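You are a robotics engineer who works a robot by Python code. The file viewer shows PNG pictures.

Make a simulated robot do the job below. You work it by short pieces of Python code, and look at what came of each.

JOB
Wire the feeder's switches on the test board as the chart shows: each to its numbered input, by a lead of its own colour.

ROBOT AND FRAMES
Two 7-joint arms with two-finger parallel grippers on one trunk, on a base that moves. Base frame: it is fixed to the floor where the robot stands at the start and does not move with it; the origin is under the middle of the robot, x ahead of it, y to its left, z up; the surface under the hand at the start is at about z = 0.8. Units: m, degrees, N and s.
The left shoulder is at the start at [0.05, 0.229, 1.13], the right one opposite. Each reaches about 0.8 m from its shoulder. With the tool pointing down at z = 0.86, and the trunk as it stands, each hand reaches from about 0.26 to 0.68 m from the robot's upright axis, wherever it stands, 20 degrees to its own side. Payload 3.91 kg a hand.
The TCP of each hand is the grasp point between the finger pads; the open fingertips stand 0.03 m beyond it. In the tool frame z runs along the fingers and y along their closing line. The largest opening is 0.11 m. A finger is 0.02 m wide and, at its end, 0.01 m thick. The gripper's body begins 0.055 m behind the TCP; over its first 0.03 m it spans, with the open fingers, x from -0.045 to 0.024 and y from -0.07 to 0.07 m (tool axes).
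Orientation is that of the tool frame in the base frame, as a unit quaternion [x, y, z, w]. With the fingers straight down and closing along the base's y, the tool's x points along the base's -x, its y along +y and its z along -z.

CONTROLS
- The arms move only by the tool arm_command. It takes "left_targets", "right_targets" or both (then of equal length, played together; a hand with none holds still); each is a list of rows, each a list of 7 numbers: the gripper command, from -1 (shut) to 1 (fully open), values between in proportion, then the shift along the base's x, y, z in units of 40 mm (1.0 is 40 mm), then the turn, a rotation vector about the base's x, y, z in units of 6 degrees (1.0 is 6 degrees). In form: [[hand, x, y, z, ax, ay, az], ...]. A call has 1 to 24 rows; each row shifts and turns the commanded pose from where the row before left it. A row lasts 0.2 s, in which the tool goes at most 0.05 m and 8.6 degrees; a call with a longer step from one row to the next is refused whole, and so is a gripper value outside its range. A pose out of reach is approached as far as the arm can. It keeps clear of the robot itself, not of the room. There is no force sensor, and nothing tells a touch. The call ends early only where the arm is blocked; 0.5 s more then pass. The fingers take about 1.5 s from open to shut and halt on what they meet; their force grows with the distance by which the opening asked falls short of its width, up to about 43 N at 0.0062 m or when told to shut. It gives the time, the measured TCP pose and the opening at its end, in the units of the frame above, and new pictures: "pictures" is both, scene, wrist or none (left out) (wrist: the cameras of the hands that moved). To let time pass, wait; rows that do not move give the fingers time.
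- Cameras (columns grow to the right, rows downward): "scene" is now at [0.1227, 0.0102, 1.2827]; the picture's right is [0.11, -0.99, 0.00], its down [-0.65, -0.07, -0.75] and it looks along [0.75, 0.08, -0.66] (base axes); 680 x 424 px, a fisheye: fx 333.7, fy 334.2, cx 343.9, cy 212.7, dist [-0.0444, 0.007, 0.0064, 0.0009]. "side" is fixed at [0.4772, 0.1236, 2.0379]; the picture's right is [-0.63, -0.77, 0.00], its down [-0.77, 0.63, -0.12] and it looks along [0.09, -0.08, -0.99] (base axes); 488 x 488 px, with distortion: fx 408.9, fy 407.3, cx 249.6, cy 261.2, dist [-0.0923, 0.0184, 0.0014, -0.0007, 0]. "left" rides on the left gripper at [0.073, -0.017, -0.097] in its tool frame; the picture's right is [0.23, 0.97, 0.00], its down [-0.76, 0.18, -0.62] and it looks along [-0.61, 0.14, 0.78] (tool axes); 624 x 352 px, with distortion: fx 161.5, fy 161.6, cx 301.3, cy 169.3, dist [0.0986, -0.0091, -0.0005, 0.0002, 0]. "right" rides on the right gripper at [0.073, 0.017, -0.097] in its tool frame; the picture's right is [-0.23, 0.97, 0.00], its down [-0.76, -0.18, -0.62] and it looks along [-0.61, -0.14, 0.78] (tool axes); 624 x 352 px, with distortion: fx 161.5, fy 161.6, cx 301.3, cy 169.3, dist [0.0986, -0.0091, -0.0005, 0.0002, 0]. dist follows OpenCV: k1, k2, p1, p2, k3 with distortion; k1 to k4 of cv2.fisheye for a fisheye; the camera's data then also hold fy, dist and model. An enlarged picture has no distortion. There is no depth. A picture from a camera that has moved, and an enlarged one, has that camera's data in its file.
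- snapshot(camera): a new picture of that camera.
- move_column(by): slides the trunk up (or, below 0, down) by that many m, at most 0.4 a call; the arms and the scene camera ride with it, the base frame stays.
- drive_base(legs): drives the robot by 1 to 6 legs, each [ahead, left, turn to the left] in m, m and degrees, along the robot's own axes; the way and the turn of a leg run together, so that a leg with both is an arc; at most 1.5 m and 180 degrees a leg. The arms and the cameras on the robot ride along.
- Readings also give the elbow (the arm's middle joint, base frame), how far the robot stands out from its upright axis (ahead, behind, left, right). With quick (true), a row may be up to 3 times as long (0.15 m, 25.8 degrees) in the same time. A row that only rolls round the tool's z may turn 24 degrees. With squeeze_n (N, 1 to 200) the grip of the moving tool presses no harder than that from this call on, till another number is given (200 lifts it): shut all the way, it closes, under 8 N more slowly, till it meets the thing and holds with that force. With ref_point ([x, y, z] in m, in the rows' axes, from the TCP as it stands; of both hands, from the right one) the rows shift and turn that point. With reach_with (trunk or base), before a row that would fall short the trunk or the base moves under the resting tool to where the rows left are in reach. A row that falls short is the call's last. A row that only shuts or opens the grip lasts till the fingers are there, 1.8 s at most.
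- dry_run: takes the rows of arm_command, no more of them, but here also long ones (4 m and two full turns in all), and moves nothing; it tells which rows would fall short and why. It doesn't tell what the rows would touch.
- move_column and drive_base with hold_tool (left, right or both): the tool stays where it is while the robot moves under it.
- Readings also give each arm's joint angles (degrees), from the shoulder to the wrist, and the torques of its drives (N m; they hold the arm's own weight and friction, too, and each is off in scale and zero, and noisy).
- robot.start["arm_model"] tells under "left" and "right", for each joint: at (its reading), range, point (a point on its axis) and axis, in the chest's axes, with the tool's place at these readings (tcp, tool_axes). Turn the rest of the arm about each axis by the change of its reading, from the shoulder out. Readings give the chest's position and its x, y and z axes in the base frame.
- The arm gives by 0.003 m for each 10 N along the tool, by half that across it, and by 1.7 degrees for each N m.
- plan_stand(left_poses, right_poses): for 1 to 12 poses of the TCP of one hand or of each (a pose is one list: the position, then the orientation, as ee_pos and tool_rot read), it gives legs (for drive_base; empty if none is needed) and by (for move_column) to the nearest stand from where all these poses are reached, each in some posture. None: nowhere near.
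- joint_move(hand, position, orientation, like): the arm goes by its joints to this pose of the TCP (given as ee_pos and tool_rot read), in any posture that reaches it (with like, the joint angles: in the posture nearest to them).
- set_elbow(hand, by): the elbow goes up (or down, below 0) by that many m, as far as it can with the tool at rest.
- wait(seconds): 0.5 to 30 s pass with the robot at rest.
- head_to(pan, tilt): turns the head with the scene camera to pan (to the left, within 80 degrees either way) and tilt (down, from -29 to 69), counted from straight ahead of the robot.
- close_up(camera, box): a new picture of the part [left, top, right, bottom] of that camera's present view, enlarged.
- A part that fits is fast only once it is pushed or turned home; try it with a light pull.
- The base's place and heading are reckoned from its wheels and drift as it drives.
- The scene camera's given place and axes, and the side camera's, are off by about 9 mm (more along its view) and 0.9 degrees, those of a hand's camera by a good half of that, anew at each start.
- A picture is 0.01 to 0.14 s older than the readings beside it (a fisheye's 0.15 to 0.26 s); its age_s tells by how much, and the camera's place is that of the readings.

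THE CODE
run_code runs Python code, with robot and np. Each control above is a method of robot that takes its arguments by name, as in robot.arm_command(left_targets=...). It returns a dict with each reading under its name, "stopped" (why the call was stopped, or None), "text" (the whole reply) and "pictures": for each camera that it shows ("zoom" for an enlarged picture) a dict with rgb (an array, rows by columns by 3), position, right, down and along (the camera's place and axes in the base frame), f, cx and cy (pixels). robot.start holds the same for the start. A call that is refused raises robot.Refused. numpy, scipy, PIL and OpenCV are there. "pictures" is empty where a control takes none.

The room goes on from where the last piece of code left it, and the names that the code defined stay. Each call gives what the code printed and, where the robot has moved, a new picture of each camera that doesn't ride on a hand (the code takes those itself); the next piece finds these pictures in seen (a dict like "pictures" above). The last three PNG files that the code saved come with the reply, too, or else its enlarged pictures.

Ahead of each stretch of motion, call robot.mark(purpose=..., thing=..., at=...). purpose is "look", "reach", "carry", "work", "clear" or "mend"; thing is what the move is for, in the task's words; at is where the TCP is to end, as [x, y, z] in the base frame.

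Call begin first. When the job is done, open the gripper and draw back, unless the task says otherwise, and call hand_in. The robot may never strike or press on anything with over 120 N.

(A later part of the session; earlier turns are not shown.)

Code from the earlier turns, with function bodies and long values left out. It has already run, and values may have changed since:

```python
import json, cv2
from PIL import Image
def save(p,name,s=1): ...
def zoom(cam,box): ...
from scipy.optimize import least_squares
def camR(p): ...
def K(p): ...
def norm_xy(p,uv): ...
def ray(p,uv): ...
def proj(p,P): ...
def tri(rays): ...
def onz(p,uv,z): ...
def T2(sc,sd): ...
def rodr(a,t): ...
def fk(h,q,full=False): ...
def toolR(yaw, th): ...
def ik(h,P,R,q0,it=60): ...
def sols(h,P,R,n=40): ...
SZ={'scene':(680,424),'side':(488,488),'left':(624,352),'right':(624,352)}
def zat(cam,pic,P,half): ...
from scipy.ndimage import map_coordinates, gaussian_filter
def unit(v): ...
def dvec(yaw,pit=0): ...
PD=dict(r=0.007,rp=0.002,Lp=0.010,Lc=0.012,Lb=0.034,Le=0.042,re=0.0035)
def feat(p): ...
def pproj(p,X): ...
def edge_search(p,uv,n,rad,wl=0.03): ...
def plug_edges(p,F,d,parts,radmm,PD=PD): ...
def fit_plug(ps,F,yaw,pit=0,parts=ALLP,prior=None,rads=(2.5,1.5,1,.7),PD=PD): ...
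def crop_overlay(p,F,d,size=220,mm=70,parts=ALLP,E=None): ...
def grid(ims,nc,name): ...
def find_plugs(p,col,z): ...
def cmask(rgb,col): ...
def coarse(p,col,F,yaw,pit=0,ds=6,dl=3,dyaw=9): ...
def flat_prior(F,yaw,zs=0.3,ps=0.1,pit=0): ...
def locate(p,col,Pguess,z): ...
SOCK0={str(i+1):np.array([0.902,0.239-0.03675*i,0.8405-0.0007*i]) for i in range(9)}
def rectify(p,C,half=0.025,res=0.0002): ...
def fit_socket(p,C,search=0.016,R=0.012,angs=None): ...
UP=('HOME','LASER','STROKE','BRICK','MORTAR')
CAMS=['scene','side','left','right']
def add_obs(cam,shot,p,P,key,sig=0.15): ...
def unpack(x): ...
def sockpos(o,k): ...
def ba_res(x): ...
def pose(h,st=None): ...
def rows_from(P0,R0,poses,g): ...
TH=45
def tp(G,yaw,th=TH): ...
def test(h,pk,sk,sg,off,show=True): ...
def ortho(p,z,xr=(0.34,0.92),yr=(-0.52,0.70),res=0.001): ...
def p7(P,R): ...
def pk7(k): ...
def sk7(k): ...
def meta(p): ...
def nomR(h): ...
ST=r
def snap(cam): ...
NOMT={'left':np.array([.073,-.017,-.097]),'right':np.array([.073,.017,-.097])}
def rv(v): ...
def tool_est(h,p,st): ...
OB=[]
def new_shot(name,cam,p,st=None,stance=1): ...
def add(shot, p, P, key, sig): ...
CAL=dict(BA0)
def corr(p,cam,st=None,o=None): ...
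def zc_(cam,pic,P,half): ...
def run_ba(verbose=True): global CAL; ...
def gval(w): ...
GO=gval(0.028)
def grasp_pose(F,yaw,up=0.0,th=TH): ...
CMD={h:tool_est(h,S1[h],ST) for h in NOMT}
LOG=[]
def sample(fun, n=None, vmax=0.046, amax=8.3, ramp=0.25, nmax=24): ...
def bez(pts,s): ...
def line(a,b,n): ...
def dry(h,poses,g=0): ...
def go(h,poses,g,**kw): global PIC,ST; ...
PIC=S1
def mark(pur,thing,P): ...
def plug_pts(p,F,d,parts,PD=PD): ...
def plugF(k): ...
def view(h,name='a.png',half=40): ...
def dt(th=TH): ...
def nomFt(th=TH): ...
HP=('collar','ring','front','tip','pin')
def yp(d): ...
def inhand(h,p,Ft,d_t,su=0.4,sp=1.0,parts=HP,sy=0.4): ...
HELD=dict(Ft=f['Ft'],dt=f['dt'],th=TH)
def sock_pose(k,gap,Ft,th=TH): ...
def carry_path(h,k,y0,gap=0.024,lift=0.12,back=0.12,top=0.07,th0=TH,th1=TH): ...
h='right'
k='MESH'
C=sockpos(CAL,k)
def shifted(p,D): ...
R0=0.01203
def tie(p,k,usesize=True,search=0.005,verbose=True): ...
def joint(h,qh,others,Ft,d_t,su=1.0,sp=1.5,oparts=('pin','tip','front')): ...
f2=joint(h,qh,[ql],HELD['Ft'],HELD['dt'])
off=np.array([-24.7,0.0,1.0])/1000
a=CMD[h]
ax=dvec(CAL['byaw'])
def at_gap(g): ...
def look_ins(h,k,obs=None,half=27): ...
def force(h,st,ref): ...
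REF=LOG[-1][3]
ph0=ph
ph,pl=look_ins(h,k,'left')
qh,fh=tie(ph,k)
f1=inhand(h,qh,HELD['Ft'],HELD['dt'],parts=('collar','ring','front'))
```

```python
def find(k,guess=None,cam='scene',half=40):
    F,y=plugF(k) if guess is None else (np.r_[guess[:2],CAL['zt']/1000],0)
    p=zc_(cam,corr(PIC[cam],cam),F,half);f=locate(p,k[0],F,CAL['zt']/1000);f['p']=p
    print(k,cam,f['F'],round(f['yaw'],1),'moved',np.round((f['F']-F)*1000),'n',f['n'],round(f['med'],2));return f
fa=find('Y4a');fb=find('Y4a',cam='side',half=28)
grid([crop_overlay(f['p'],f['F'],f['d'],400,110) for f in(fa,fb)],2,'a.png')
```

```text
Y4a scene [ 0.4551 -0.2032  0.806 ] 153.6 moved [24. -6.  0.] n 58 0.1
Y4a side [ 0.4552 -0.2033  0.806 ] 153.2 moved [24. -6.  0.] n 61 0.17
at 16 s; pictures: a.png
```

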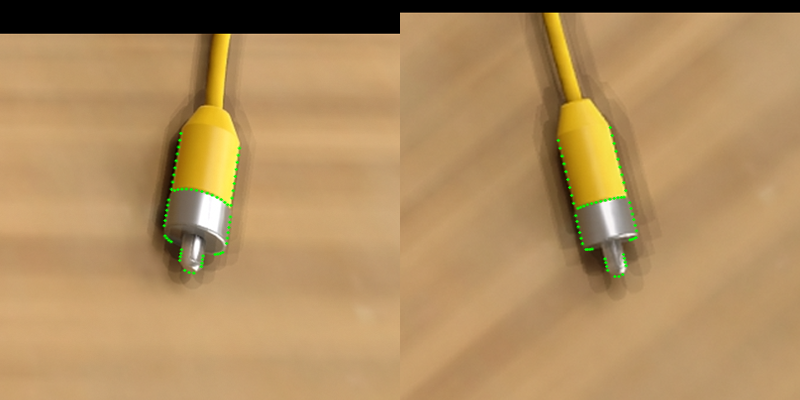

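```python
OK='every row is in reach'
def release(h,thing,back=0.035):
    a=CMD[h];b=(a[0]-back*a[1][:,2],a[1]);mark('clear',thing,b[0])
    return go(h,[a]+line(a,b,3),GO)
def tool_yaw(R):
    y=np.degrees(np.arctan2(R[1,2],R[0,2]));return y
def reach_path(h,F,y,y0=0.0,th0=TH,th1=TH,up=0.0,rise=0.07,top=0.10,pull=0.07):
    a=CMD[h];b=grasp_pose(F,y,up,th1);G0=a[0]+.03*a[1][:,2];G1=b[0]+.03*b[1][:,2]
    P=[G0,G0+[-pull,0,rise],G1+[0.05,0,top],G1+[0,0,top*.8],G1]
    def fun(s):
        w=min(1,s/0.88);return tp(bez(P,s),y0+(y-y0)*w,th0+(th1-th0)*w)
    return sample(fun,ramp=0.18)
def check_open(h,k,F,y):
    pc=corr(PIC[h],h);P,R=pc['_tool'];p=zc_(h,pc,P+R@[0,0,.03],34)
    F1,y1,s=coarse(p,k[0],F,y,ds=4,dl=4,dyaw=3);f=fit_plug([p],F1,y1,prior=flat_prior(F1,y1),parts=HP,rads=(1.5,1,.7,.5))
    Ft=R.T@(f['F']-P);d,u=dt(np.degrees(np.arccos(-R[2,2])));D=(Ft-nomFt(np.degrees(np.arccos(-R[2,2]))))*1000
    print('plug vs fingers: along %.1f side %.1f up %.1f dyaw %.1f n %d'%(D@d,D[1],D@u,(f['yaw']-tool_yaw(R)+180)%360-180,f['n']))
    save(p,'a.png',1.3);return f
release(h,'mesh gate plug')
F,y=fa['F'],153.4
path=reach_path(h,F,y);t=dry(h,path);print(t,len(path));print(np.round([p[0]+.03*p[1][:,2] for p in path[-6:]],3),[round(tool_yaw(p[1])) for p in path[-6:]])
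if t==OK and len(path)<=24:
    mark('reach','yellow lead, plug for input 8',path[-1][0]);go(h,path,GO);f=check_open(h,'Y4a',F,y)
```

```text
right t=17.8 rows=4 tcp=[ 0.8323 -0.3032  0.8957] err=[ 0.6 -1.   0.3] rot=[-0.3  -0.09  0.04] w=0.0278 q=[93, 57, -112, 84, -121, 33, 49] chest=[0.2012, 0.0703, 1.1294]
every row is in reach 24
[[ 0.488 -0.213  0.863]
 [ 0.48  -0.211  0.853]
 [ 0.475 -0.211  0.844]
 [ 0.47  -0.21   0.828]
 [ 0.469 -0.21   0.813]
 [ 0.468 -0.21   0.808]] [136, 145, 151, 153, 153, 153]
right t=23.0 rows=24 tcp=[ 0.4895 -0.2201  0.8293] err=[ 2.1 -0.7  0.5] rot=[ 0.29  0.01 -0.1 ] w=0.0278 q=[82, 66, -111, 102, -60, 86, -125] chest=[0.2015, 0.0698, 1.1298]
plug vs fingers: along 2.2 side -0.6 up -0.3 dyaw -0.2 n 43
at 23 s; pictures: scene, side, a.png
```

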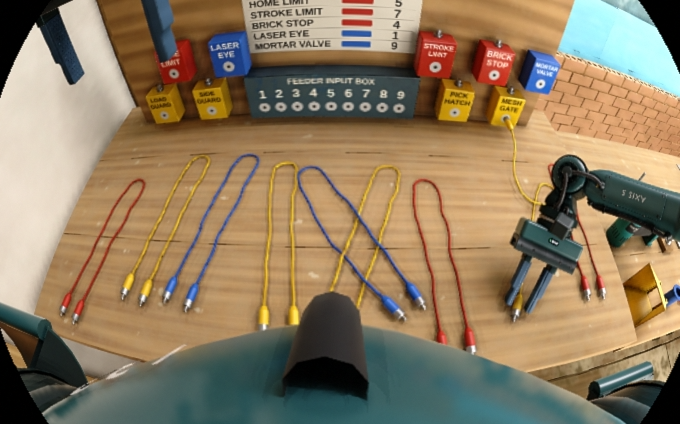

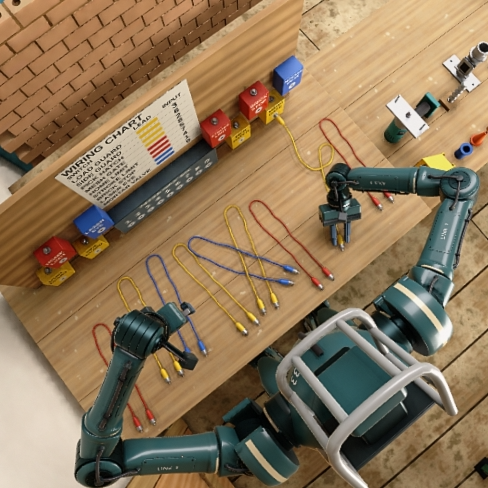

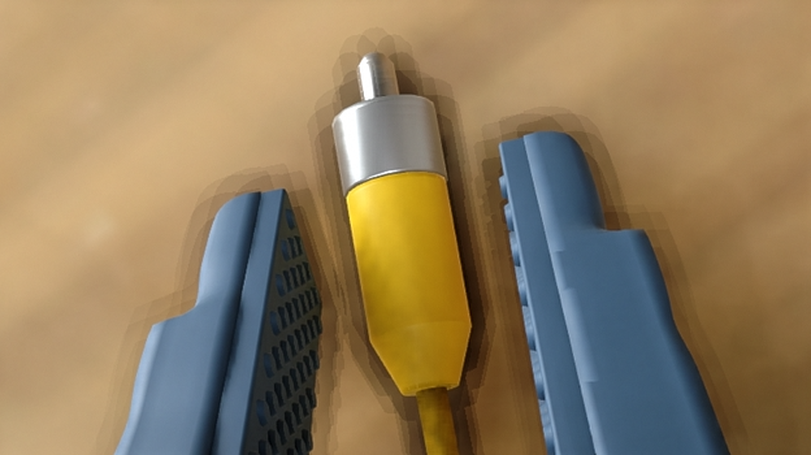

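```python
DONE={'MESH':'Y4b'}
def grip(h,thing):
    global HELD
    go(h,[CMD[h]],-1);w=ST[h+'_gripper_width'];th=np.degrees(np.arccos(-CMD[h][1][2,2]))
    pc=corr(PIC[h],h);P,R=pc['_tool'];p=zc_(h,pc,P+R@[0,0,.03],30)
    # height in the grip: the plug lies on the table
    zt=(P[2]+CMD[h][0][2])/2;Ft=nomFt(th);Ft=Ft+dt(th)[1]*(CAL['zt']/1000-(zt+(R@Ft)[2]))+dt(th)[0]*ALONG
    f=inhand(h,p,Ft,dt(th)[0],su=.3);HELD=dict(Ft=f['Ft'],dt=f['dt'],th=th,yaw=tool_yaw(CMD[h][1])%360)
    print('held up vs nominal %.2f'%((f['Ft']-nomFt(th))@dt(th)[1]*1000))
    Image.fromarray(crop_overlay(p,f['F'],f['d'],360,60,HP)).save('b.png')
    return 0.0115<w<0.0145 and f['n']>=25
def tie_multi(cam,k,rng_=0.17,prior=0.8,sizes=True):
    pc=corr(PIC[cam],cam);C=sockpos(CAL,k);o=np.array(pc['position']);W,H=SZ[cam];obs=[]
    for j in SOCK0:
        Cj=sockpos(CAL,j)
        if j in DONE or np.linalg.norm(Cj-C)>rng_ or (j in UP)!=(k in UP): continue
        if unit(Cj-o)@pc['_R'][:,2]<0.55: continue
        u,v=proj(pc,Cj)[0]
        if not(12<u<W-12 and 12<v<H-12): continue
        p=zc_(cam,pc,Cj,24 if cam!='scene' else 28);f=fit_socket(p,Cj,0.005)
        if f['inl']>0.8 and abs(f['R']-.012)<.0005: obs.append((j,Cj,f))
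    def res(D):
        r=[D/prior]
        for j,Cj,f in obs:
            v=unit(f['P']-o);X=Cj-(o+D/1000);r.append(np.cross(X,v)*1000/(0.08 if j==k else 0.12))
            if sizes: r.append([(np.linalg.norm(X)-np.linalg.norm(f['P']-o)*R0/f['R'])*1000/0.7])
        return np.concatenate(r)
    s=least_squares(res,np.zeros(3));D=s.x/1000
    print(cam,'tie',[(j,round(f['R']*1000,2),round(f['inl'],2),round(float(np.linalg.norm(np.cross(Cj-o-D,unit(f['P']-o))))*1000,2)) for j,Cj,f in obs],'D',np.round(s.x,2),'sd',np.round(np.sqrt(np.diag(np.linalg.inv(s.jac.T@s.jac))),2))
    return pc,D,obs
def measure(h,k,obs=None):
    global OFF
    C=sockpos(CAL,k);pc,D,ob=tie_multi(h,k);P,R=pc['_tool'];F=P+R@HELD['Ft']
    qh=shifted(zc_(h,pc,F+0.003*(R@HELD['dt']),28),D);f=inhand(h,qh,HELD['Ft'],HELD['dt'],sp=1.0)
    tip=lambda f:(f['F']+.005*f['d']-C)*1000-5*dvec(CAL['byaw'])
    print('offset hand only',np.round(tip(f),2),'yaw %.1f pit %.1f'%(f['yaw'],f['pit']));ims=[crop_overlay(qh,f['F']+0*f['d'],f['d'],450,85,HP)];out=f
    for oc in obs or []:
        po,Do,ob2=tie_multi(oc,k,0.08,sizes=False);ql=shifted(zc_(oc,po,C-[.015,0,0],22 if oc!='scene' else 28),Do)
        ims.append(crop_overlay(ql,f['F'],f['d'],450,85,('pin','tip','front')))
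        if ob2:
            f2=joint(h,qh,[ql],HELD['Ft'],HELD['dt']);print('offset joint',oc,np.round(tip(f2),2));ims.append(crop_overlay(ql,f2['F'],f2['d'],450,60,('pin','tip','front')))
    grid(ims,3 if len(ims)>2 else len(ims),'a.png');OFF=tip(out)/1000;HELD.update(Ft=f['Ft'],dt=f['dt']);return OFF
def carry(h,k,thing,**kw):
    path=carry_path(h,k,HELD['yaw'],th0=HELD['th'],th1=HELD['th'],**kw);t=dry(h,path);print(t,len(path))
    if t!=OK: return False
    mark('carry',thing,sock_pose(k,0,HELD['Ft'],HELD['th'])[0]);r=go(h,path,-1);return not r['stopped']
ALONG=0.002
if grip(h,'') and carry(h,'8','yellow lead to input 8',gap=0.022): measure(h,'8',['left'])
```

```text
right t=23.5 rows=1 tcp=[ 0.4896 -0.2202  0.8295] err=[ 2.2 -0.8  0.8] rot=[ 0.29  0.   -0.09] w=0.0125 q=[82, 66, -111, 102, -60, 86, -125] chest=[0.2015, 0.0699, 1.1298]
in hand: along -0.78 side 0.26 up 0.22  dyaw -1.3 dpit 1.6  n 40 med 0.06
held up vs nominal -0.34
every row is in reach 24
right t=28.9 rows=24 tcp=[ 0.8377 -0.0098  0.872 ] err=[1.2 0.2 0.1] rot=[ 0.1  -0.09  0.32] w=0.0129 q=[83, 22, -101, 81, -141, 59, 80] chest=[0.2011, 0.0704, 1.1267]
right tie [('4', np.float64(11.73), 1.0, 0.08), ('5', np.float64(11.74), 1.0, 0.12), ('6', np.float64(11.75), 1.0, 0.08), ('7', np.float64(11.73), 1.0, 0.05), ('8', np.float64(11.76), 1.0, 0.09), ('9', np.float64(11.78), 1.0, 0.05), ('PICK', np.float64(11.9), 1.0, 0.2)] D [-1.31 -0.31  0.97] sd [0.06 0.05 0.09]
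in hand: along 0.48 side 0.02 up -0.07  dyaw 0.1 dpit -0.7  n 37 med 0.05
offset hand only [-21.62   0.14   1.13] yaw -1.1 pit 1.0
left tie [('6', np.float64(12.0), 0.85, 0.03)] D [-0.1   1.08 -0.61] sd [0.52 0.29 0.56]
joint: along 0.69 side 0.03 up -0.59  yaw -1.0 pit 1.1  n 38 med 0.05
offset joint left [-21.39   0.14   0.63]
at 29 s; pictures: scene, side, b.png, a.png
```

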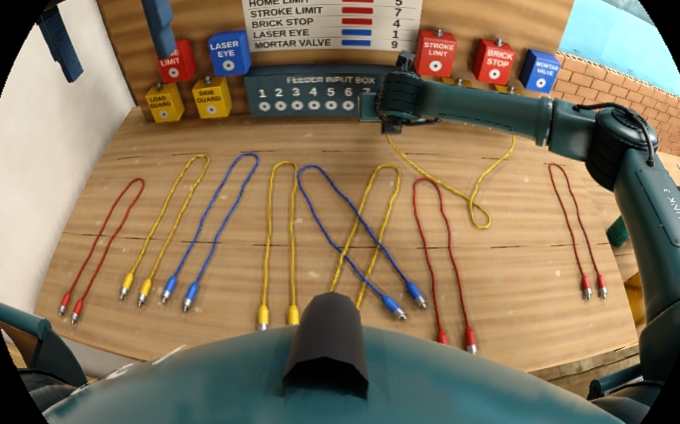

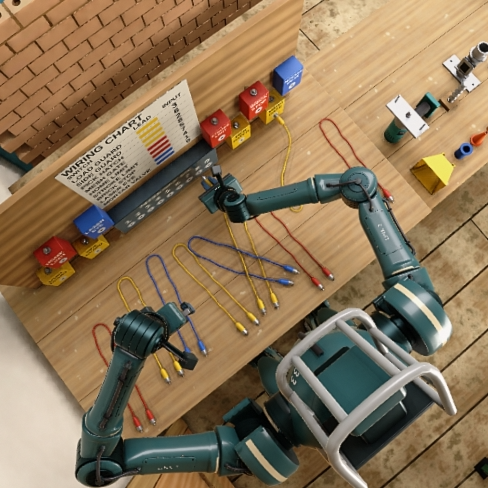

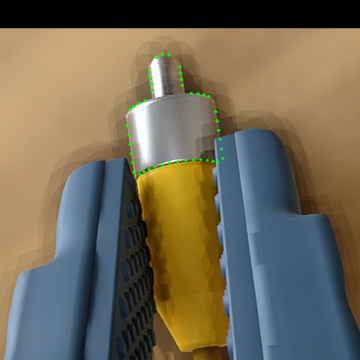

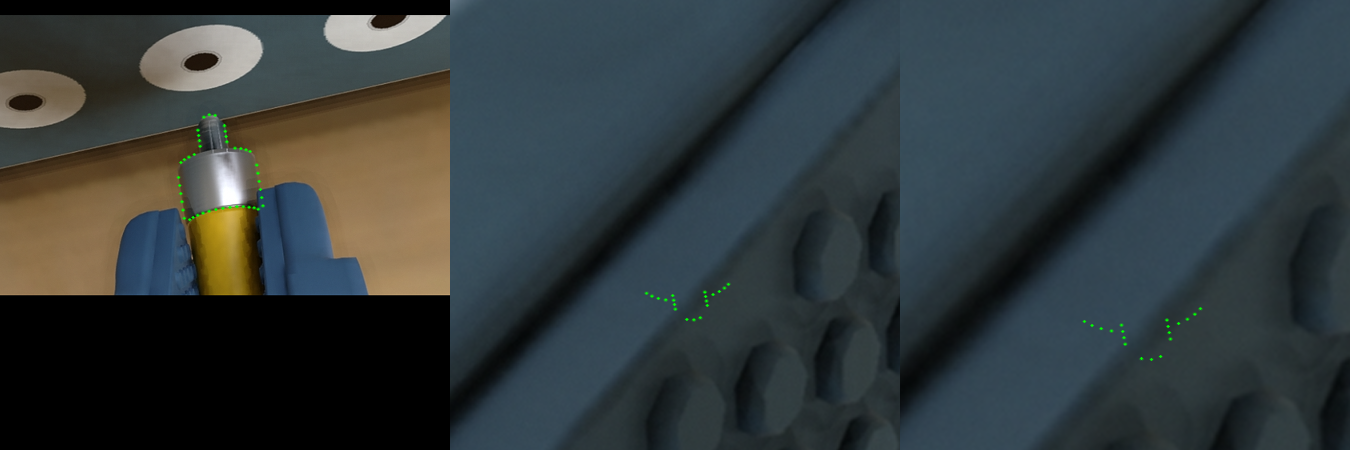

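```python
def add_sock_shot(cam,name,k,rng_=0.17):
    pc,D,ob=tie_multi(cam,k,rng_);new_shot(name,cam,PIC[cam],ST)
    for j,Cj,f in ob:
        c=(f['P']-pc['position'])@pc['_R'];OB.append(dict(shot=name,n=c[:2]/c[2]*(1+CAL[cam][6]/100),key=('s',j),sig=0.1))
def camz(h,th=TH):
    R=toolR(0,th);return (R@(NOMT[h]+nomR(h)@CAL[h][:3]/1000))[2]*1000
old=(camz('right'),CAL['zt'],CAL['zl']);oldcal=CAL
add_sock_shot('right','3right','8');run_ba();print(old,(camz('right'),CAL['zt'],CAL['zl']))
HELD['Ft']=HELD['Ft']+dt()[1]*(CAL['zt']-old[1])/1000
measure(h,'8')
```

```text
right tie [('4', np.float64(11.73), 1.0, 0.08), ('5', np.float64(11.74), 1.0, 0.12), ('6', np.float64(11.75), 1.0, 0.08), ('7', np.float64(11.73), 1.0, 0.05), ('8', np.float64(11.76), 1.0, 0.09), ('9', np.float64(11.78), 1.0, 0.05), ('PICK', np.float64(11.9), 1.0, 0.2)] D [-1.31 -0.31  0.97] sd [0.06 0.05 0.09]
scene [ 2.38 -7.44  1.88  0.05  0.02 -0.9   0.03] [0.56 0.73 0.94 0.06 0.05 0.05 0.08]
side [ 3.76 -3.05 20.14 -0.32 -0.63 -0.3   0.06] [0.75 0.77 1.86 0.04 0.03 0.05 0.12]
left [ 2.72  3.17  3.78 -0.18  0.12  0.11  0.03] [0.15 0.31 0.75 0.06 0.05 0.04 0.09]
right [-2.84  5.43 -6.59  0.29 -0.09 -0.18 -0.01] [0.14 0.3  0.78 0.05 0.04 0.04 0.07]
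{'zt': (805.51, 0.93), 'bx': (896.94, 0.54), 'byaw': (-0.16, 0.05), 'y5': (97.69, 0.39), 'pitch': (36.03, 0.04), 'zl': (848.33, 0.95), 'zu': (958.36, 0.87)}
st [ 0.6954  1.6943 -0.0873] pad [ 9.5894 55.465  29.8519] cost 76.20991619668803 177
0side [0. 0. 0. 0. 0. 0.] [0.13 0.03 0.08 0.08 0.18 0.42 0.1  0.08 0.42 0.86 0.1  0.08 0.17 0.14 0.22 0.18 0.51 0.1  0.05 0.12 0.09 0.09 0.11 0.13 0.08 0.08 0.01 0.01 0.11 0.12 0.06
 0.1  0.07 0.05 0.05]
0left [ 0.25  0.34 -0.76 -0.02 -0.01 -0.01] [0.08 0.12 0.07 0.09 0.1  0.1  0.09 0.13 0.5  0.3  0.12 0.24 0.02 0.15 0.02 0.07 0.15]
0right [-0.08  0.07  0.16  0.04  0.01  0.02] [0.16 0.11 0.12 0.07 0.13 0.04 0.54 0.19 0.13 0.25 0.12 0.16 0.04 0.03 0.08 0.11 0.1  0.03 0.07]
1scene [ 0.32  0.33  0.13  0.   -0.04  0.02] [0.08 0.01 0.15 0.08 0.09 0.12 0.09 0.1  0.11 0.13 0.06 0.1  0.06 0.06 0.03 0.03 0.01 0.02 0.02 0.06 0.07 0.11 0.03 0.02 0.02 0.06 0.03 0.03 0.1 ]
1left [0.35 0.43 0.39 0.03 0.   0.03] [0.14 0.12 0.11 0.06 0.16 0.05 0.15 0.05 0.16 0.11 0.09 0.09 0.01 0.01 0.08 0.08]
1right [-0.29  0.52 -0.35 -0.03  0.01 -0.03] [0.05 0.07 0.05 0.11 0.13 0.08 0.15 0.02 0.05 0.11 0.01 0.04 0.07 0.02]
2right [ 0.06 -0.94  0.26 -0.02  0.   -0.01] [0.02 0.32 0.1  0.14 0.23 0.15]
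3right [-0.46 -0.28  0.38 -0.01  0.    0.03] [0.04 0.04 0.03 0.02 0.09 0.07 0.02]
(np.float64(126.5399458096492), np.float64(805.9561442184429), np.float64(848.9013926872628)) (np.float64(126.6222634651973), np.float64(805.5060560317897), np.float64(848.3271954269454))
right tie [('4', np.float64(11.84), 1.0, 0.08), ('5', np.float64(11.87), 1.0, 0.1), ('6', np.float64(11.87), 1.0, 0.08), ('7', np.float64(11.87), 1.0, 0.05), ('8', np.float64(11.89), 1.0, 0.1), ('9', np.float64(11.91), 1.0, 0.06), ('PICK', np.float64(12.02), 1.0, 0.16)] D [-0.55 -0.3   0.5 ] sd [0.06 0.05 0.09]
in hand: along 0.07 side -0.02 up -0.02  dyaw 0.2 dpit 0.1  n 37 med 0.05
offset hand only [-21.49   0.15   0.78] yaw -0.9 pit 1.1
at 29 s; pictures: a.png
```

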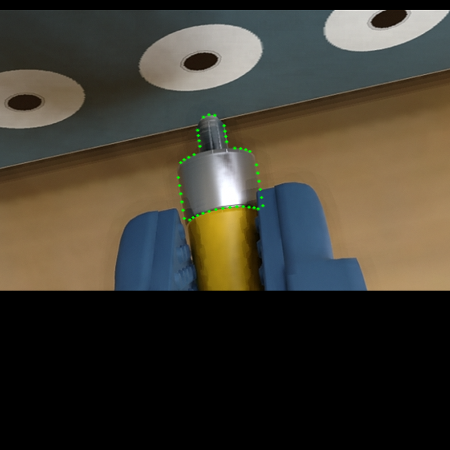

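```python
R0=0.01195
def gap_now(h,k):
    C=sockpos(CAL,k);pc=corr(PIC[h],h);ph=zc_(h,pc,C-[.010,0,0],27);fs=fit_socket(ph,C,0.005,angs=np.arange(-30,211,4.))
    P,R=ph['_tool'];F=P+R@HELD['Ft'];d=R@HELD['dt'];y,pi=yp(d);u=np.cross(d,R[:,1])
    def pr(x):
        D=x[:3]-F*1000;return np.array([D@d/3,D@R[:,1]/.4,D@u/.1,(x[3]-y)/.5,(x[4]-pi)/.5])
    f=fit_plug([ph],F,y,pi,parts=('collar','ring'),prior=pr,rads=(2,1.2,.7,.5))
    o,v=np.array(ph['position']),unit(fs['P']-ph['position']);S=o+v*((f['F'][2]-o[2])/v[2])  # socket taken at the plug's height
    g=(S-f['F'])*1000;slip=(f['F']-F)@d*1000
    print('gap %.2f side %.2f slip %.2f ring inl %.2f n %d'%(g[0],g[1],slip,fs['inl'],f['n']))
    return g[0],slip,np.ascontiguousarray(ph['rgb'],dtype=np.uint8)
def insert(h,k,thing,off,over=0.003,pull=0.0018):
    global INS
    a=CMD[h];ax=dvec(CAL['byaw']);at=lambda g:(a[0]-off-g*ax,a[1]);INS=at;ref=LOG[-1][3];g0=-off[0]
    mark('work',thing,at(0)[0])
    r=go(h,[at(g) for g in((g0+.0125)/2,.0125,.008,.004,0,-over)],-1);print('force',np.round(force(h,ST,ref),1))
    g,slip,im1=gap_now(h,k);ims=[im1];ok=False
    if not r['stopped'] and g<0.9:
        go(h,[at(0),at(pull)],-1);print('force',np.round(force(h,ST,ref),1));g2,slip,im2=gap_now(h,k);ims.append(im2);ok=g2<g+0.45 and g2<0.9
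    grid(ims,2,'a.png');print('HOLDS' if ok else 'NOT SURE');return ok
ok=insert(h,'8','plug the yellow lead into input 8',OFF)
```

```text
right t=30.4 rows=6 tcp=[ 0.8582 -0.0102  0.8732] err=[-2.8 -0.   2.1] rot=[-0.34  0.38  0.03] w=0.0129 q=[82, 19, -101, 74, -138, 57, 76] chest=[0.2001, 0.0704, 1.1274]
force [13.1  2.2 -3.8]
gap -1.50 side -2.16 slip -0.05 ring inl 0.28 n 19
right t=31.1 rows=2 tcp=[ 0.8584 -0.0099  0.8719] err=[2.1 0.3 0.7] rot=[-0.29 -0.11  0.15] w=0.0129 q=[82, 19, -101, 75, -139, 57, 76] chest=[0.2023, 0.0711, 1.1268]
force [-1.4 -2.   0. ]
gap -1.65 side -2.74 slip -0.04 ring inl 0.28 n 19
HOLDS
at 31 s; pictures: scene, side, a.png
```

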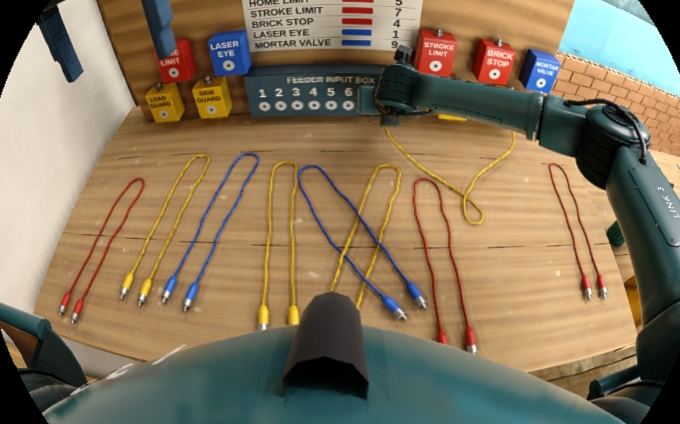

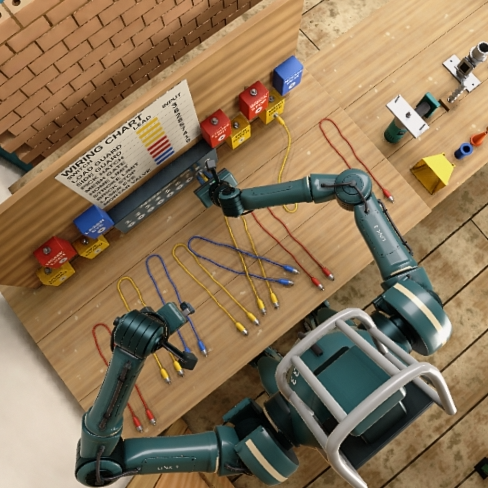

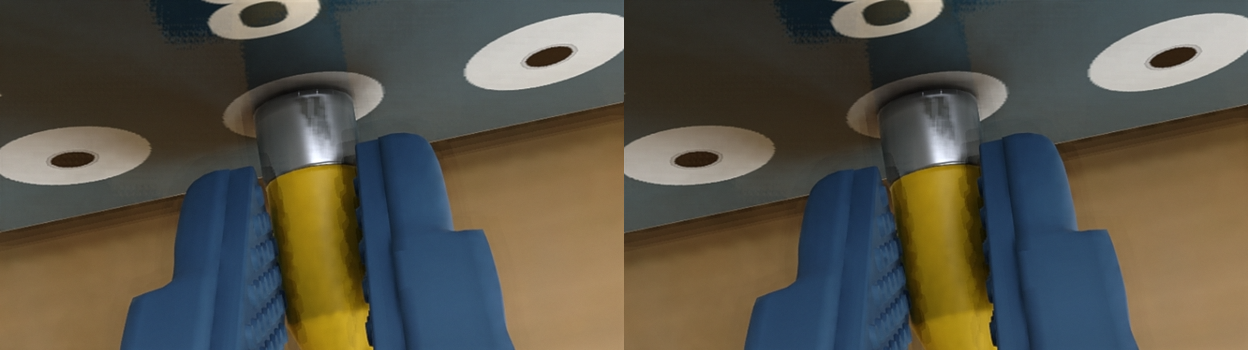

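```python
def ring_local(p,C,angs=np.arange(-20,201,4.)):
    res=0.0002;im=rectify(p,C,0.02,res);a=gaussian_filter(im.min(2).astype(float),1.2);a=np.log(a+20);c0=(a.shape[0]-1)/2;c=np.array([c0,c0]);Rr=R0/res
    an=np.radians(angs);u=np.c_[np.cos(an),-np.sin(an)]
    for rad in(13,8,5):
        t=np.arange(-rad,rad+.1,.25)+Rr;S=c+t[None,:,None]*u[:,None,:]
        pr=map_coordinates(a,[S[...,1],S[...,0]],order=1);gd=pr[:,:-12]-pr[:,12:];tt=t[6:-6]
        w=np.clip(gd-0.7*gd.max(1,keepdims=True),0,None)+1e-9;re=(w*tt).sum(1)/w.sum(1);E=c+re[:,None]*u
        s=least_squares(lambda x:np.r_[np.linalg.norm(E-x[:2],axis=1)-x[2],(x[2]-R0/res)*0.5],np.r_[c,Rr],loss='cauchy',f_scale=.7);c=s.x[:2];Rr=s.x[2]
    r=np.abs(np.linalg.norm(E-c,axis=1)-Rr)*res*1000
    return dict(P=np.array([C[0],C[1]-(c[0]-c0)*res,C[2]-(c[1]-c0)*res]),R=Rr*res,inl=float((r<.3).mean()))
def gap_now(h,k):
    C=sockpos(CAL,k);pc=corr(PIC[h],h);P,R=pc['_tool'];F=P+R@HELD['Ft'];d=R@HELD['dt'];y,pi=yp(d);u=np.cross(d,R[:,1])
    ph=zc_(h,pc,F-0.008*d,27)
    def pr(x):
        D=x[:3]-F*1000;return np.array([D@d/3,D@R[:,1]/.4,D@u/.1,(x[3]-y)/.5,(x[4]-pi)/.5])
    f=fit_plug([ph],F,y,pi,parts=('collar','ring'),prior=pr,rads=(2,1.2,.7,.5));fs=ring_local(ph,f['F'])
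    o,v=np.array(ph['position']),unit(fs['P']-ph['position']);S=o+v*((f['F'][2]-o[2])/v[2])
    g=(S-f['F'])*1000;slip=(f['F']-F)@d*1000
    print('gap %.2f side %.2f slip %.2f ring R %.2f inl %.2f n %d'%(g[0],g[1],slip,fs['R']*1000,fs['inl'],f['n']))
    return (g[0] if fs['inl']>.6 else 9.),slip,np.ascontiguousarray(ph['rgb'],dtype=np.uint8)
gap_now(h,'8');DONE['8']='Y4a'
def seated_check(h,k):
    pc,D,ob=tie_multi(h,k,0.12);P,R=pc['_tool'];print('held plug minus socket',np.round((P+D+R@HELD['Ft']-sockpos(CAL,k))*1000,2))
seated_check(h,'8')
fb=find('B2b',cam='side',half=28);save(zc_('side',corr(PIC['side'],'side'),np.array([.6,0.0,.8]),80),'a.png',1.6)
```

```text
gap 0.31 side -0.07 slip -0.01 ring R 11.96 inl 1.00 n 18
right tie [('5', np.float64(11.94), 1.0, 0.06), ('6', np.float64(11.89), 1.0, 0.04), ('7', np.float64(11.89), 1.0, 0.0), ('9', np.float64(11.92), 1.0, 0.07)] D [-0.1  -0.31  0.09] sd [0.08 0.08 0.16]
held plug minus socket [-0.39 -0.21  0.19]
B2b side [ 0.4856 -0.0501  0.8055] 208.5 moved [-0.  0.  0.] n 61 0.09
at 31 s; pictures: a.png
```

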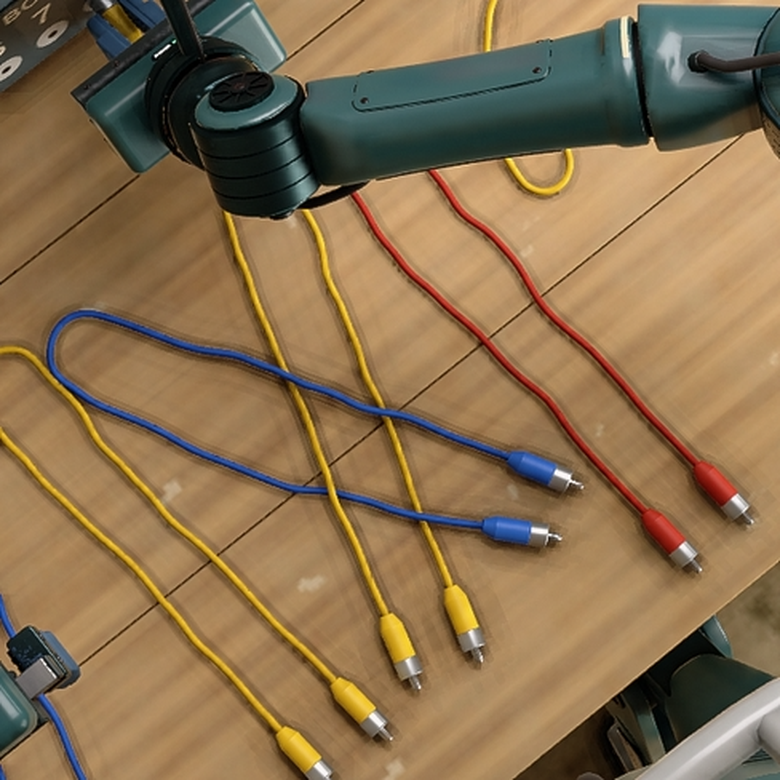

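```python
def reach_path(h,F,y,y0=None,th0=None,th1=TH,up=0.0,rise=0.07,top=0.10,pull=0.07,a=None):
    a=a or CMD[h];b=grasp_pose(F,y,up,th1);G0=a[0]+.03*a[1][:,2];G1=b[0]+.03*b[1][:,2]
    if y0 is None: y0=tool_yaw(a[1])
    if th0 is None: th0=np.degrees(np.arccos(-a[1][2,2]))
    P=[G0,G0+[-pull,0,rise],G1+[0.05,0,top],G1+[0,0,top*.8],G1]
    def fun(s):
        w=min(1,s/0.88);return tp(bez(P,s),y0+(y-y0)*w,th0+(th1-th0)*w)
    return sample(fun,ramp=0.18,amax=max(8.3,abs(y-y0)/19.3))
def needs_quick(h,path): return max(np.linalg.norm(r[4:])*6 for r in rows_from(*CMD[h],path,0))>8.55
def move(h,path,g): return go(h,path,g,**({'quick':True} if needs_quick(h,path) else {}))
def next_plug(h,k,f,thing,prev,**kw):
    F,y=f['F'],f['yaw']%360;a=CMD[h];b=(a[0]-0.035*a[1][:,2],a[1])
    path=reach_path(h,F,y,a=b,**kw);t=dry(h,path);print(t,len(path))
    if t!=OK or len(path)>24: return None
    release(h,prev);mark('reach',thing,path[-1][0]);move(h,path,GO);return check_open(h,k,F,y)
f=next_plug(h,'B2b',fb,'blue lead, plug for input 9','input 8 plug')
```

```text
every row is in reach 24
right t=32.5 rows=4 tcp=[ 0.833  -0.0106  0.8969] err=[ 1.6 -0.5  0.9] rot=[-0.15 -0.2   0.19] w=0.028 q=[85, 23, -101, 84, -139, 61, 79] chest=[0.2005, 0.0696, 1.1314]
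right t=37.7 rows=24 tcp=[ 0.518  -0.0335  0.828 ] err=[ 0.6 -0.7 -0.3] rot=[0.06 0.3  0.42] w=0.028 q=[82, 17, -110, 90, -67, 100, -137] chest=[0.2019, 0.0696, 1.1303]
plug vs fingers: along 0.6 side 1.6 up 0.3 dyaw -1.0 n 43
at 38 s; pictures: scene, side, a.png
```

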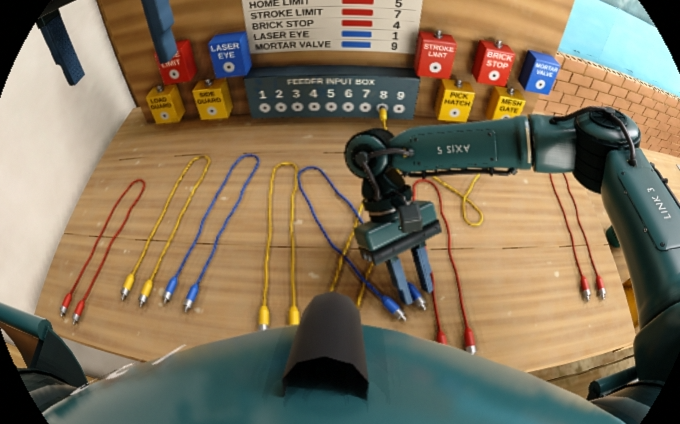

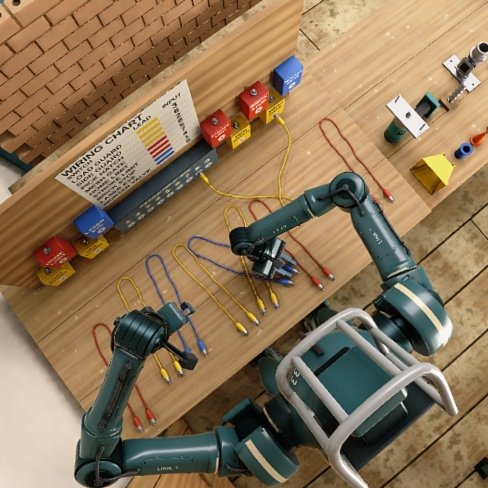

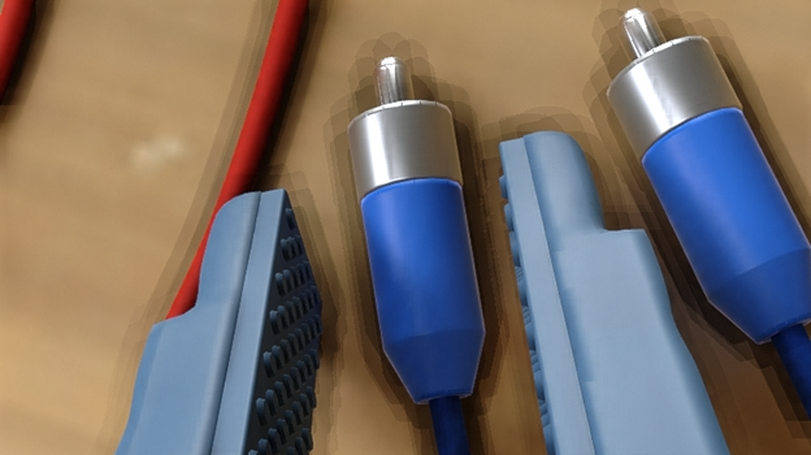

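```python
def carry_path(h,k,y0,gap=0.022,lift=0.12,back=0.12,top=0.07,th0=TH,th1=TH,fwd=0.03,dy=0.0):
    a=CMD[h];b=sock_pose(k,gap,HELD['Ft'],th1);G0=a[0]+.03*a[1][:,2];G1=b[0]+.03*b[1][:,2]
    def fun(s):
        w=min(1,s/0.96);return tp(bez([G0,G0+[fwd,0,lift],G1+[-back,dy,top],G1],s),y0+(CAL['byaw']-y0)*w,th0+(th1-th0)*w)
    return sample(fun,amax=max(8.3,abs(y0)/20.3))
def carry(h,k,thing,**kw):
    path=carry_path(h,k,HELD['yaw'],th0=HELD['th'],th1=HELD['th'],**kw);t=dry(h,path);print(t,len(path))
    if t!=OK or len(path)>24: return False
    mark('carry',thing,sock_pose(k,0,HELD['Ft'],HELD['th'])[0]);r=move(h,path,-1);return not r['stopped']
ALONG=0.0006
if grip(h,'') and carry(h,'9','blue lead to input 9'): measure(h,'9')
```

```text
right t=38.5 rows=1 tcp=[ 0.518  -0.0334  0.828 ] err=[ 0.6 -0.7 -0.3] rot=[0.04 0.28 0.37] w=0.0133 q=[82, 17, -110, 90, -67, 100, -137] chest=[0.2019, 0.0696, 1.1303]
in hand: along 0.28 side -0.05 up 0.07  dyaw -0.1 dpit -0.0  n 40 med 0.05
held up vs nominal 0.04
every row is in reach 24
right t=44.0 rows=24 tcp=[ 0.8394 -0.0483  0.8735] err=[ 1.9 -2.   2.5] rot=[-0.16 -0.04  0.24] w=0.0134 q=[88, 25, -111, 83, -138, 52, 83] chest=[0.2013, 0.0711, 1.1324]
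right tie [('5', np.float64(11.97), 1.0, 0.06), ('6', np.float64(11.92), 1.0, 0.03), ('7', np.float64(11.92), 1.0, 0.08), ('9', np.float64(11.92), 1.0, 0.03), ('PICK', np.float64(12.06), 1.0, 0.06)] D [ 0.01  0.22 -1.11] sd [0.07 0.06 0.1 ]
in hand: along -0.52 side -0.34 up 0.17  dyaw 0.6 dpit 0.6  n 39 med 0.07
offset hand only [-20.56  -1.17   1.67] yaw 0.5 pit 0.7
at 45 s; pictures: scene, side, b.png, a.png
```

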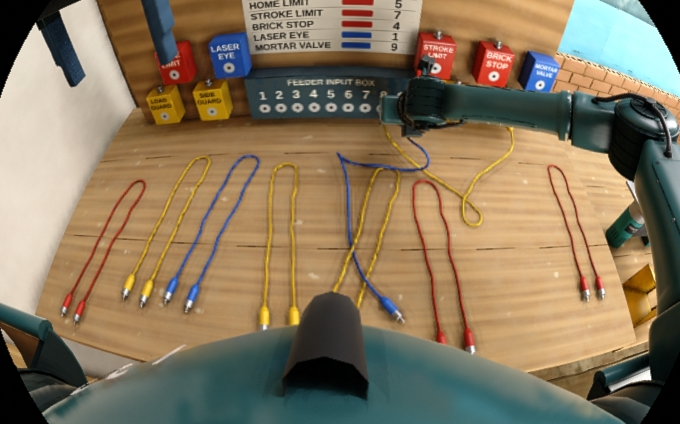

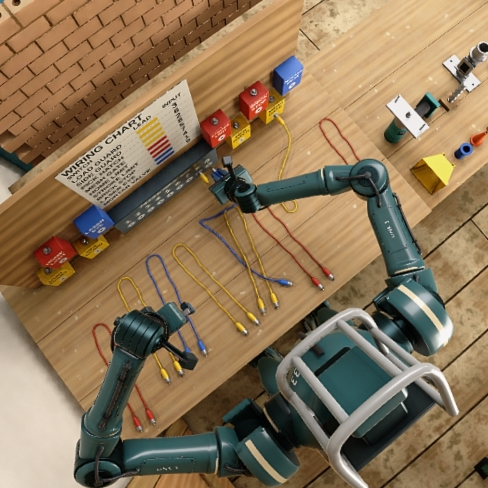

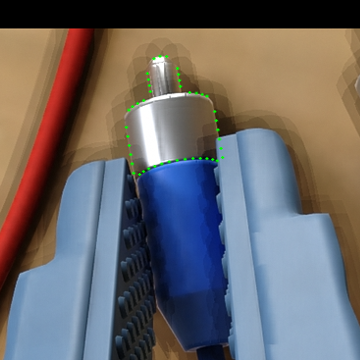

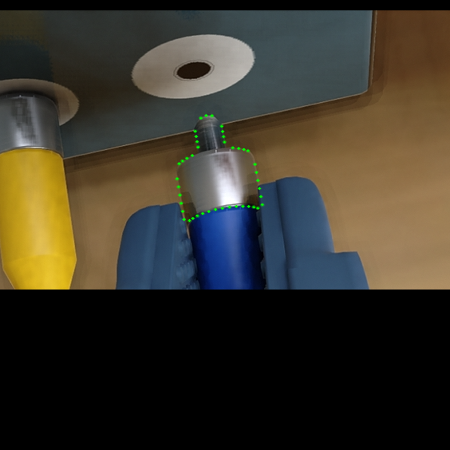

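```python
def resnap():
    global PIC
    PIC={c:snap(c) for c in CAMS}
o1=OFF.copy();resnap();measure(h,'9')
if np.linalg.norm(OFF-o1)<0.001: ok=insert(h,'9','plug the blue lead into input 9',OFF)
```

```text
right tie [('5', np.float64(11.95), 1.0, 0.04), ('6', np.float64(11.92), 1.0, 0.03), ('7', np.float64(11.92), 1.0, 0.04), ('9', np.float64(11.93), 1.0, 0.04), ('PICK', np.float64(12.06), 1.0, 0.09)] D [ 0.    0.11 -1.08] sd [0.07 0.06 0.1 ]
in hand: along -0.02 side 0.01 up 0.08  dyaw 0.1 dpit 0.1  n 40 med 0.06
offset hand only [-20.59  -1.34   1.78] yaw 0.6 pit 0.8
right t=47.1 rows=6 tcp=[ 0.8588 -0.0461  0.8704] err=[-2.3 -1.1  1.2] rot=[-0.22  0.26 -0.14] w=0.0133 q=[87, 23, -110, 76, -135, 50, 80] chest=[0.2007, 0.0705, 1.1321]
force [13.   5.  -5.7]
gap 0.07 side 0.04 slip -0.11 ring R 11.81 inl 0.70 n 24
right t=47.8 rows=2 tcp=[ 0.859  -0.0464  0.8704] err=[ 2.8 -1.5  1.1] rot=[-0.27 -0.07 -0.06] w=0.0133 q=[87, 23, -110, 77, -136, 50, 80] chest=[0.2013, 0.0701, 1.1328]
force [ 0.7  2.5 -1.5]
gap 0.38 side -0.08 slip -0.12 ring R 11.04 inl 0.70 n 24
HOLDS
at 48 s; pictures: scene, side, a.png
```

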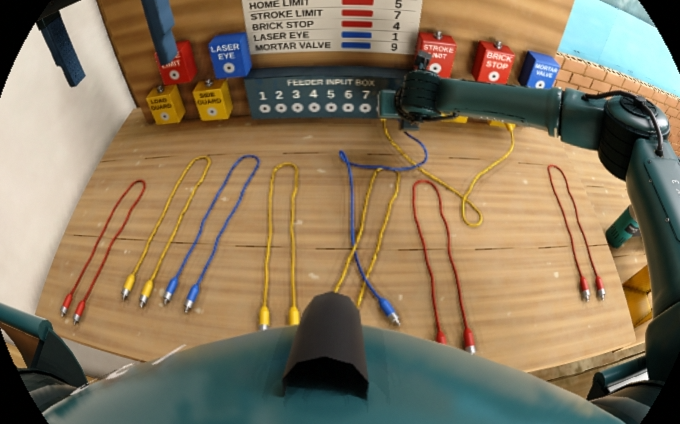

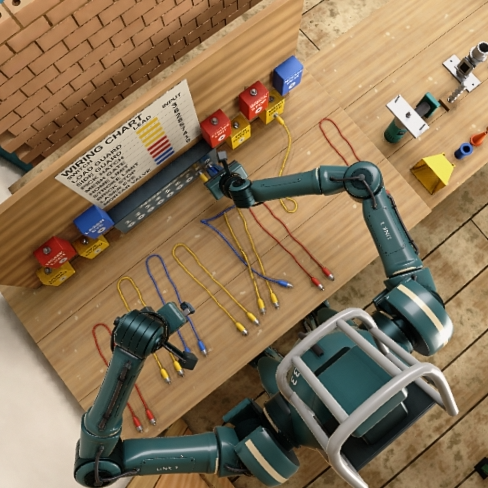

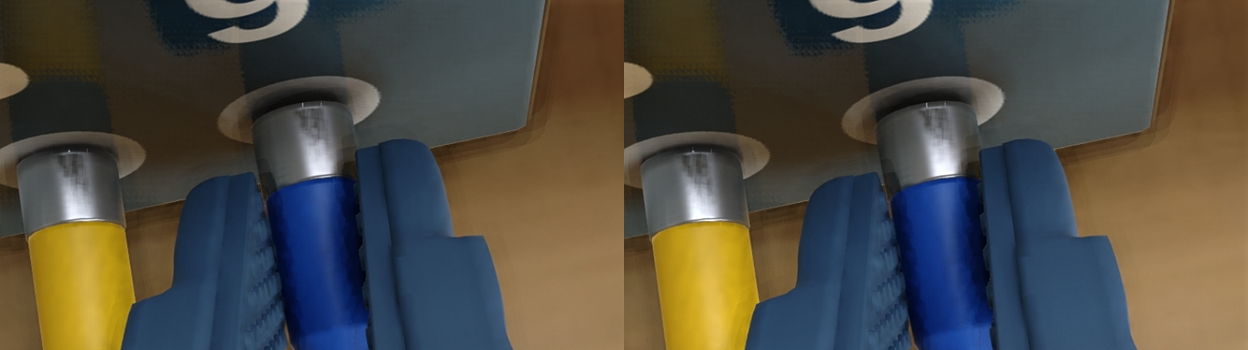

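```python
DONE['9']='B2b'
pc,D,ob=tie_multi(h,'9',0.16);C=sockpos(CAL,'9');P,R=pc['_tool']
qh=shifted(zc_(h,pc,C-[.006,-.018,0],32),D)
for kk in('9','8'):
    Cc=sockpos(CAL,kk);f=fit_plug([qh],Cc-[.0005,0,0],0,0,parts=('collar','ring','front'),prior=lambda x:np.r_[(x[:2]-Cc[:2]*1000)/3,(x[2]-Cc[2]*1000)/.05,x[3]/1,x[4]/.5],rads=(1.5,1,.7,.5));print(kk,(f['F']-Cc)*1000,f['yaw'],f['pit'],f['n'])
print('held',(P+D+R@HELD['Ft']-C)*1000)
im=np.clip(np.asarray(qh['rgb'],float)*1.5,0,255).astype(np.uint8);Image.fromarray(im).resize((1404,788),Image.LANCZOS).save('a.png')
```

```text
right tie [('5', np.float64(11.75), 1.0, 0.2), ('6', np.float64(11.78), 1.0, 0.08), ('7', np.float64(11.77), 1.0, 0.08), ('PICK', np.float64(12.06), 1.0, 0.34)] D [-0.49  0.05 -0.03] sd [0.07 0.08 0.1 ]
9 [-1.7139  0.3325  0.0016] 0.5999028509655036 0.39572719204709383 28
8 [-0.6159 -0.019   0.0013] -0.43025143118863984 0.047777995802535396 18
held [-1.447   0.1862 -0.3809]
at 48 s; pictures: a.png
```

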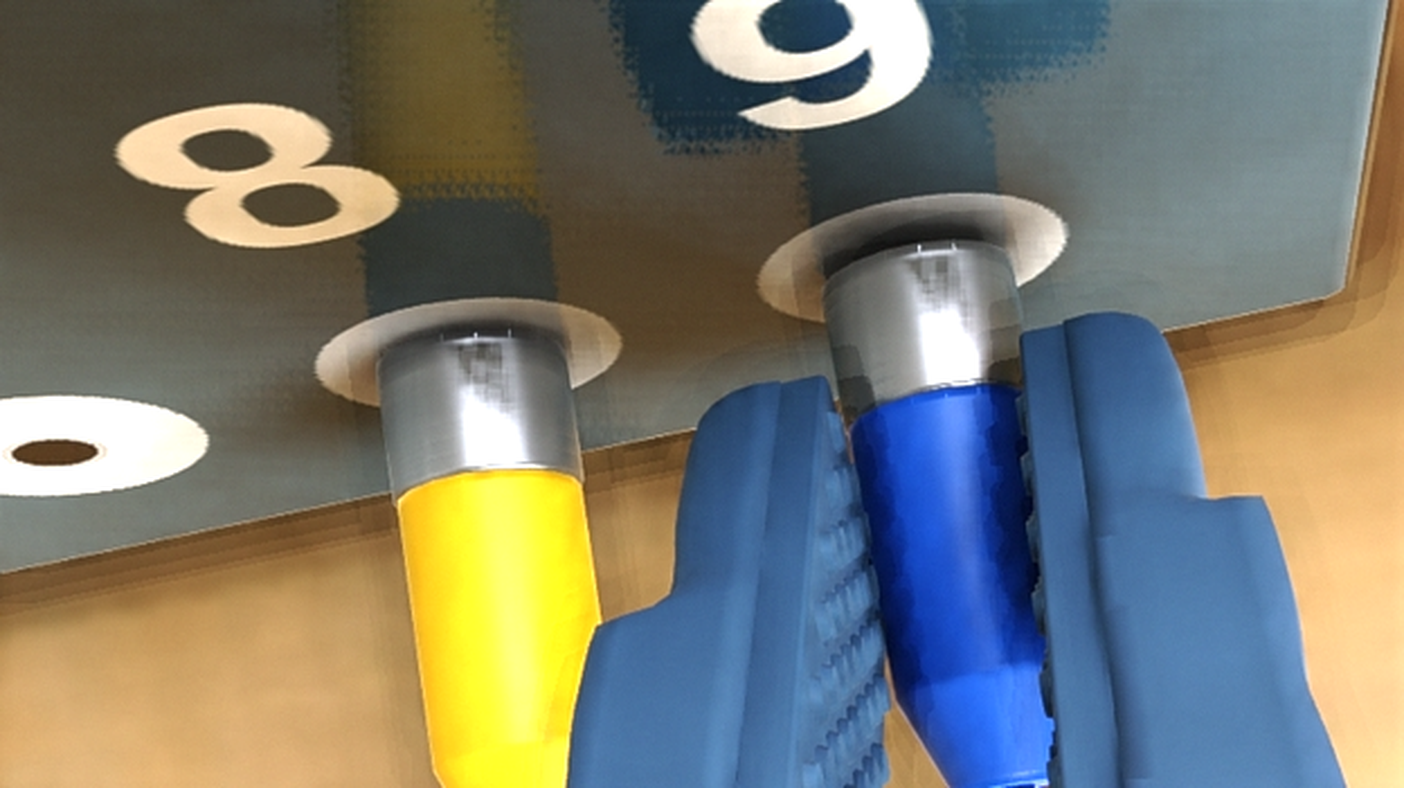

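```python
def seat(h,ks,rng_=0.16):
    k=ks[0];pc,D,ob=tie_multi(h,k,rng_);C=np.mean([sockpos(CAL,j) for j in ks],0)
    qh=shifted(zc_(h,pc,C-[.006,0,0],32),D)
    for kk in ks:
        Cc=sockpos(CAL,kk);f=fit_plug([qh],Cc-[.0005,0,0],0,0,parts=('collar','ring','front'),prior=lambda x:np.r_[(x[:2]-Cc[:2]*1000)/3,(x[2]-Cc[2]*1000)/.05,x[3]/1,x[4]/.5],rads=(1.5,1,.7,.5));print(kk,(f['F']-Cc)*1000,round(f['yaw'],1),round(f['pit'],1),f['n'])
    im=np.clip(np.asarray(qh['rgb'],float)*1.5,0,255).astype(np.uint8);Image.fromarray(im).resize((1404,788),Image.LANCZOS).save('a.png')
ref=LOG[-3][3]
mark('work','press the blue plug home in input 9',INS(0)[0])
go(h,[INS(-.002),INS(-.005),INS(-.0065)],-1);print('force',np.round(force(h,ST,ref),1));seat(h,['9','8'])
```

```text
right t=48.5 rows=3 tcp=[ 0.8597 -0.0463  0.8715] err=[-4.9 -1.3  2.3] rot=[-0.29  0.44 -0.12] w=0.0133 q=[87, 22, -110, 76, -135, 50, 79] chest=[0.2001, 0.0707, 1.1327]
force [16.9  5.6 -5.3]
right tie [('5', np.float64(11.96), 1.0, 0.05), ('6', np.float64(11.94), 1.0, 0.04), ('7', np.float64(11.92), 1.0, 0.06), ('PICK', np.float64(12.11), 1.0, 0.14)] D [ 0.18 -0.02 -0.84] sd [0.07 0.08 0.1 ]
9 [-0.5288 -0.0506 -0.0022] -0.2 0.1 22
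8 [-0.546  -0.1444  0.0023] -0.3 0.1 22
at 49 s; pictures: scene, side, a.png
```

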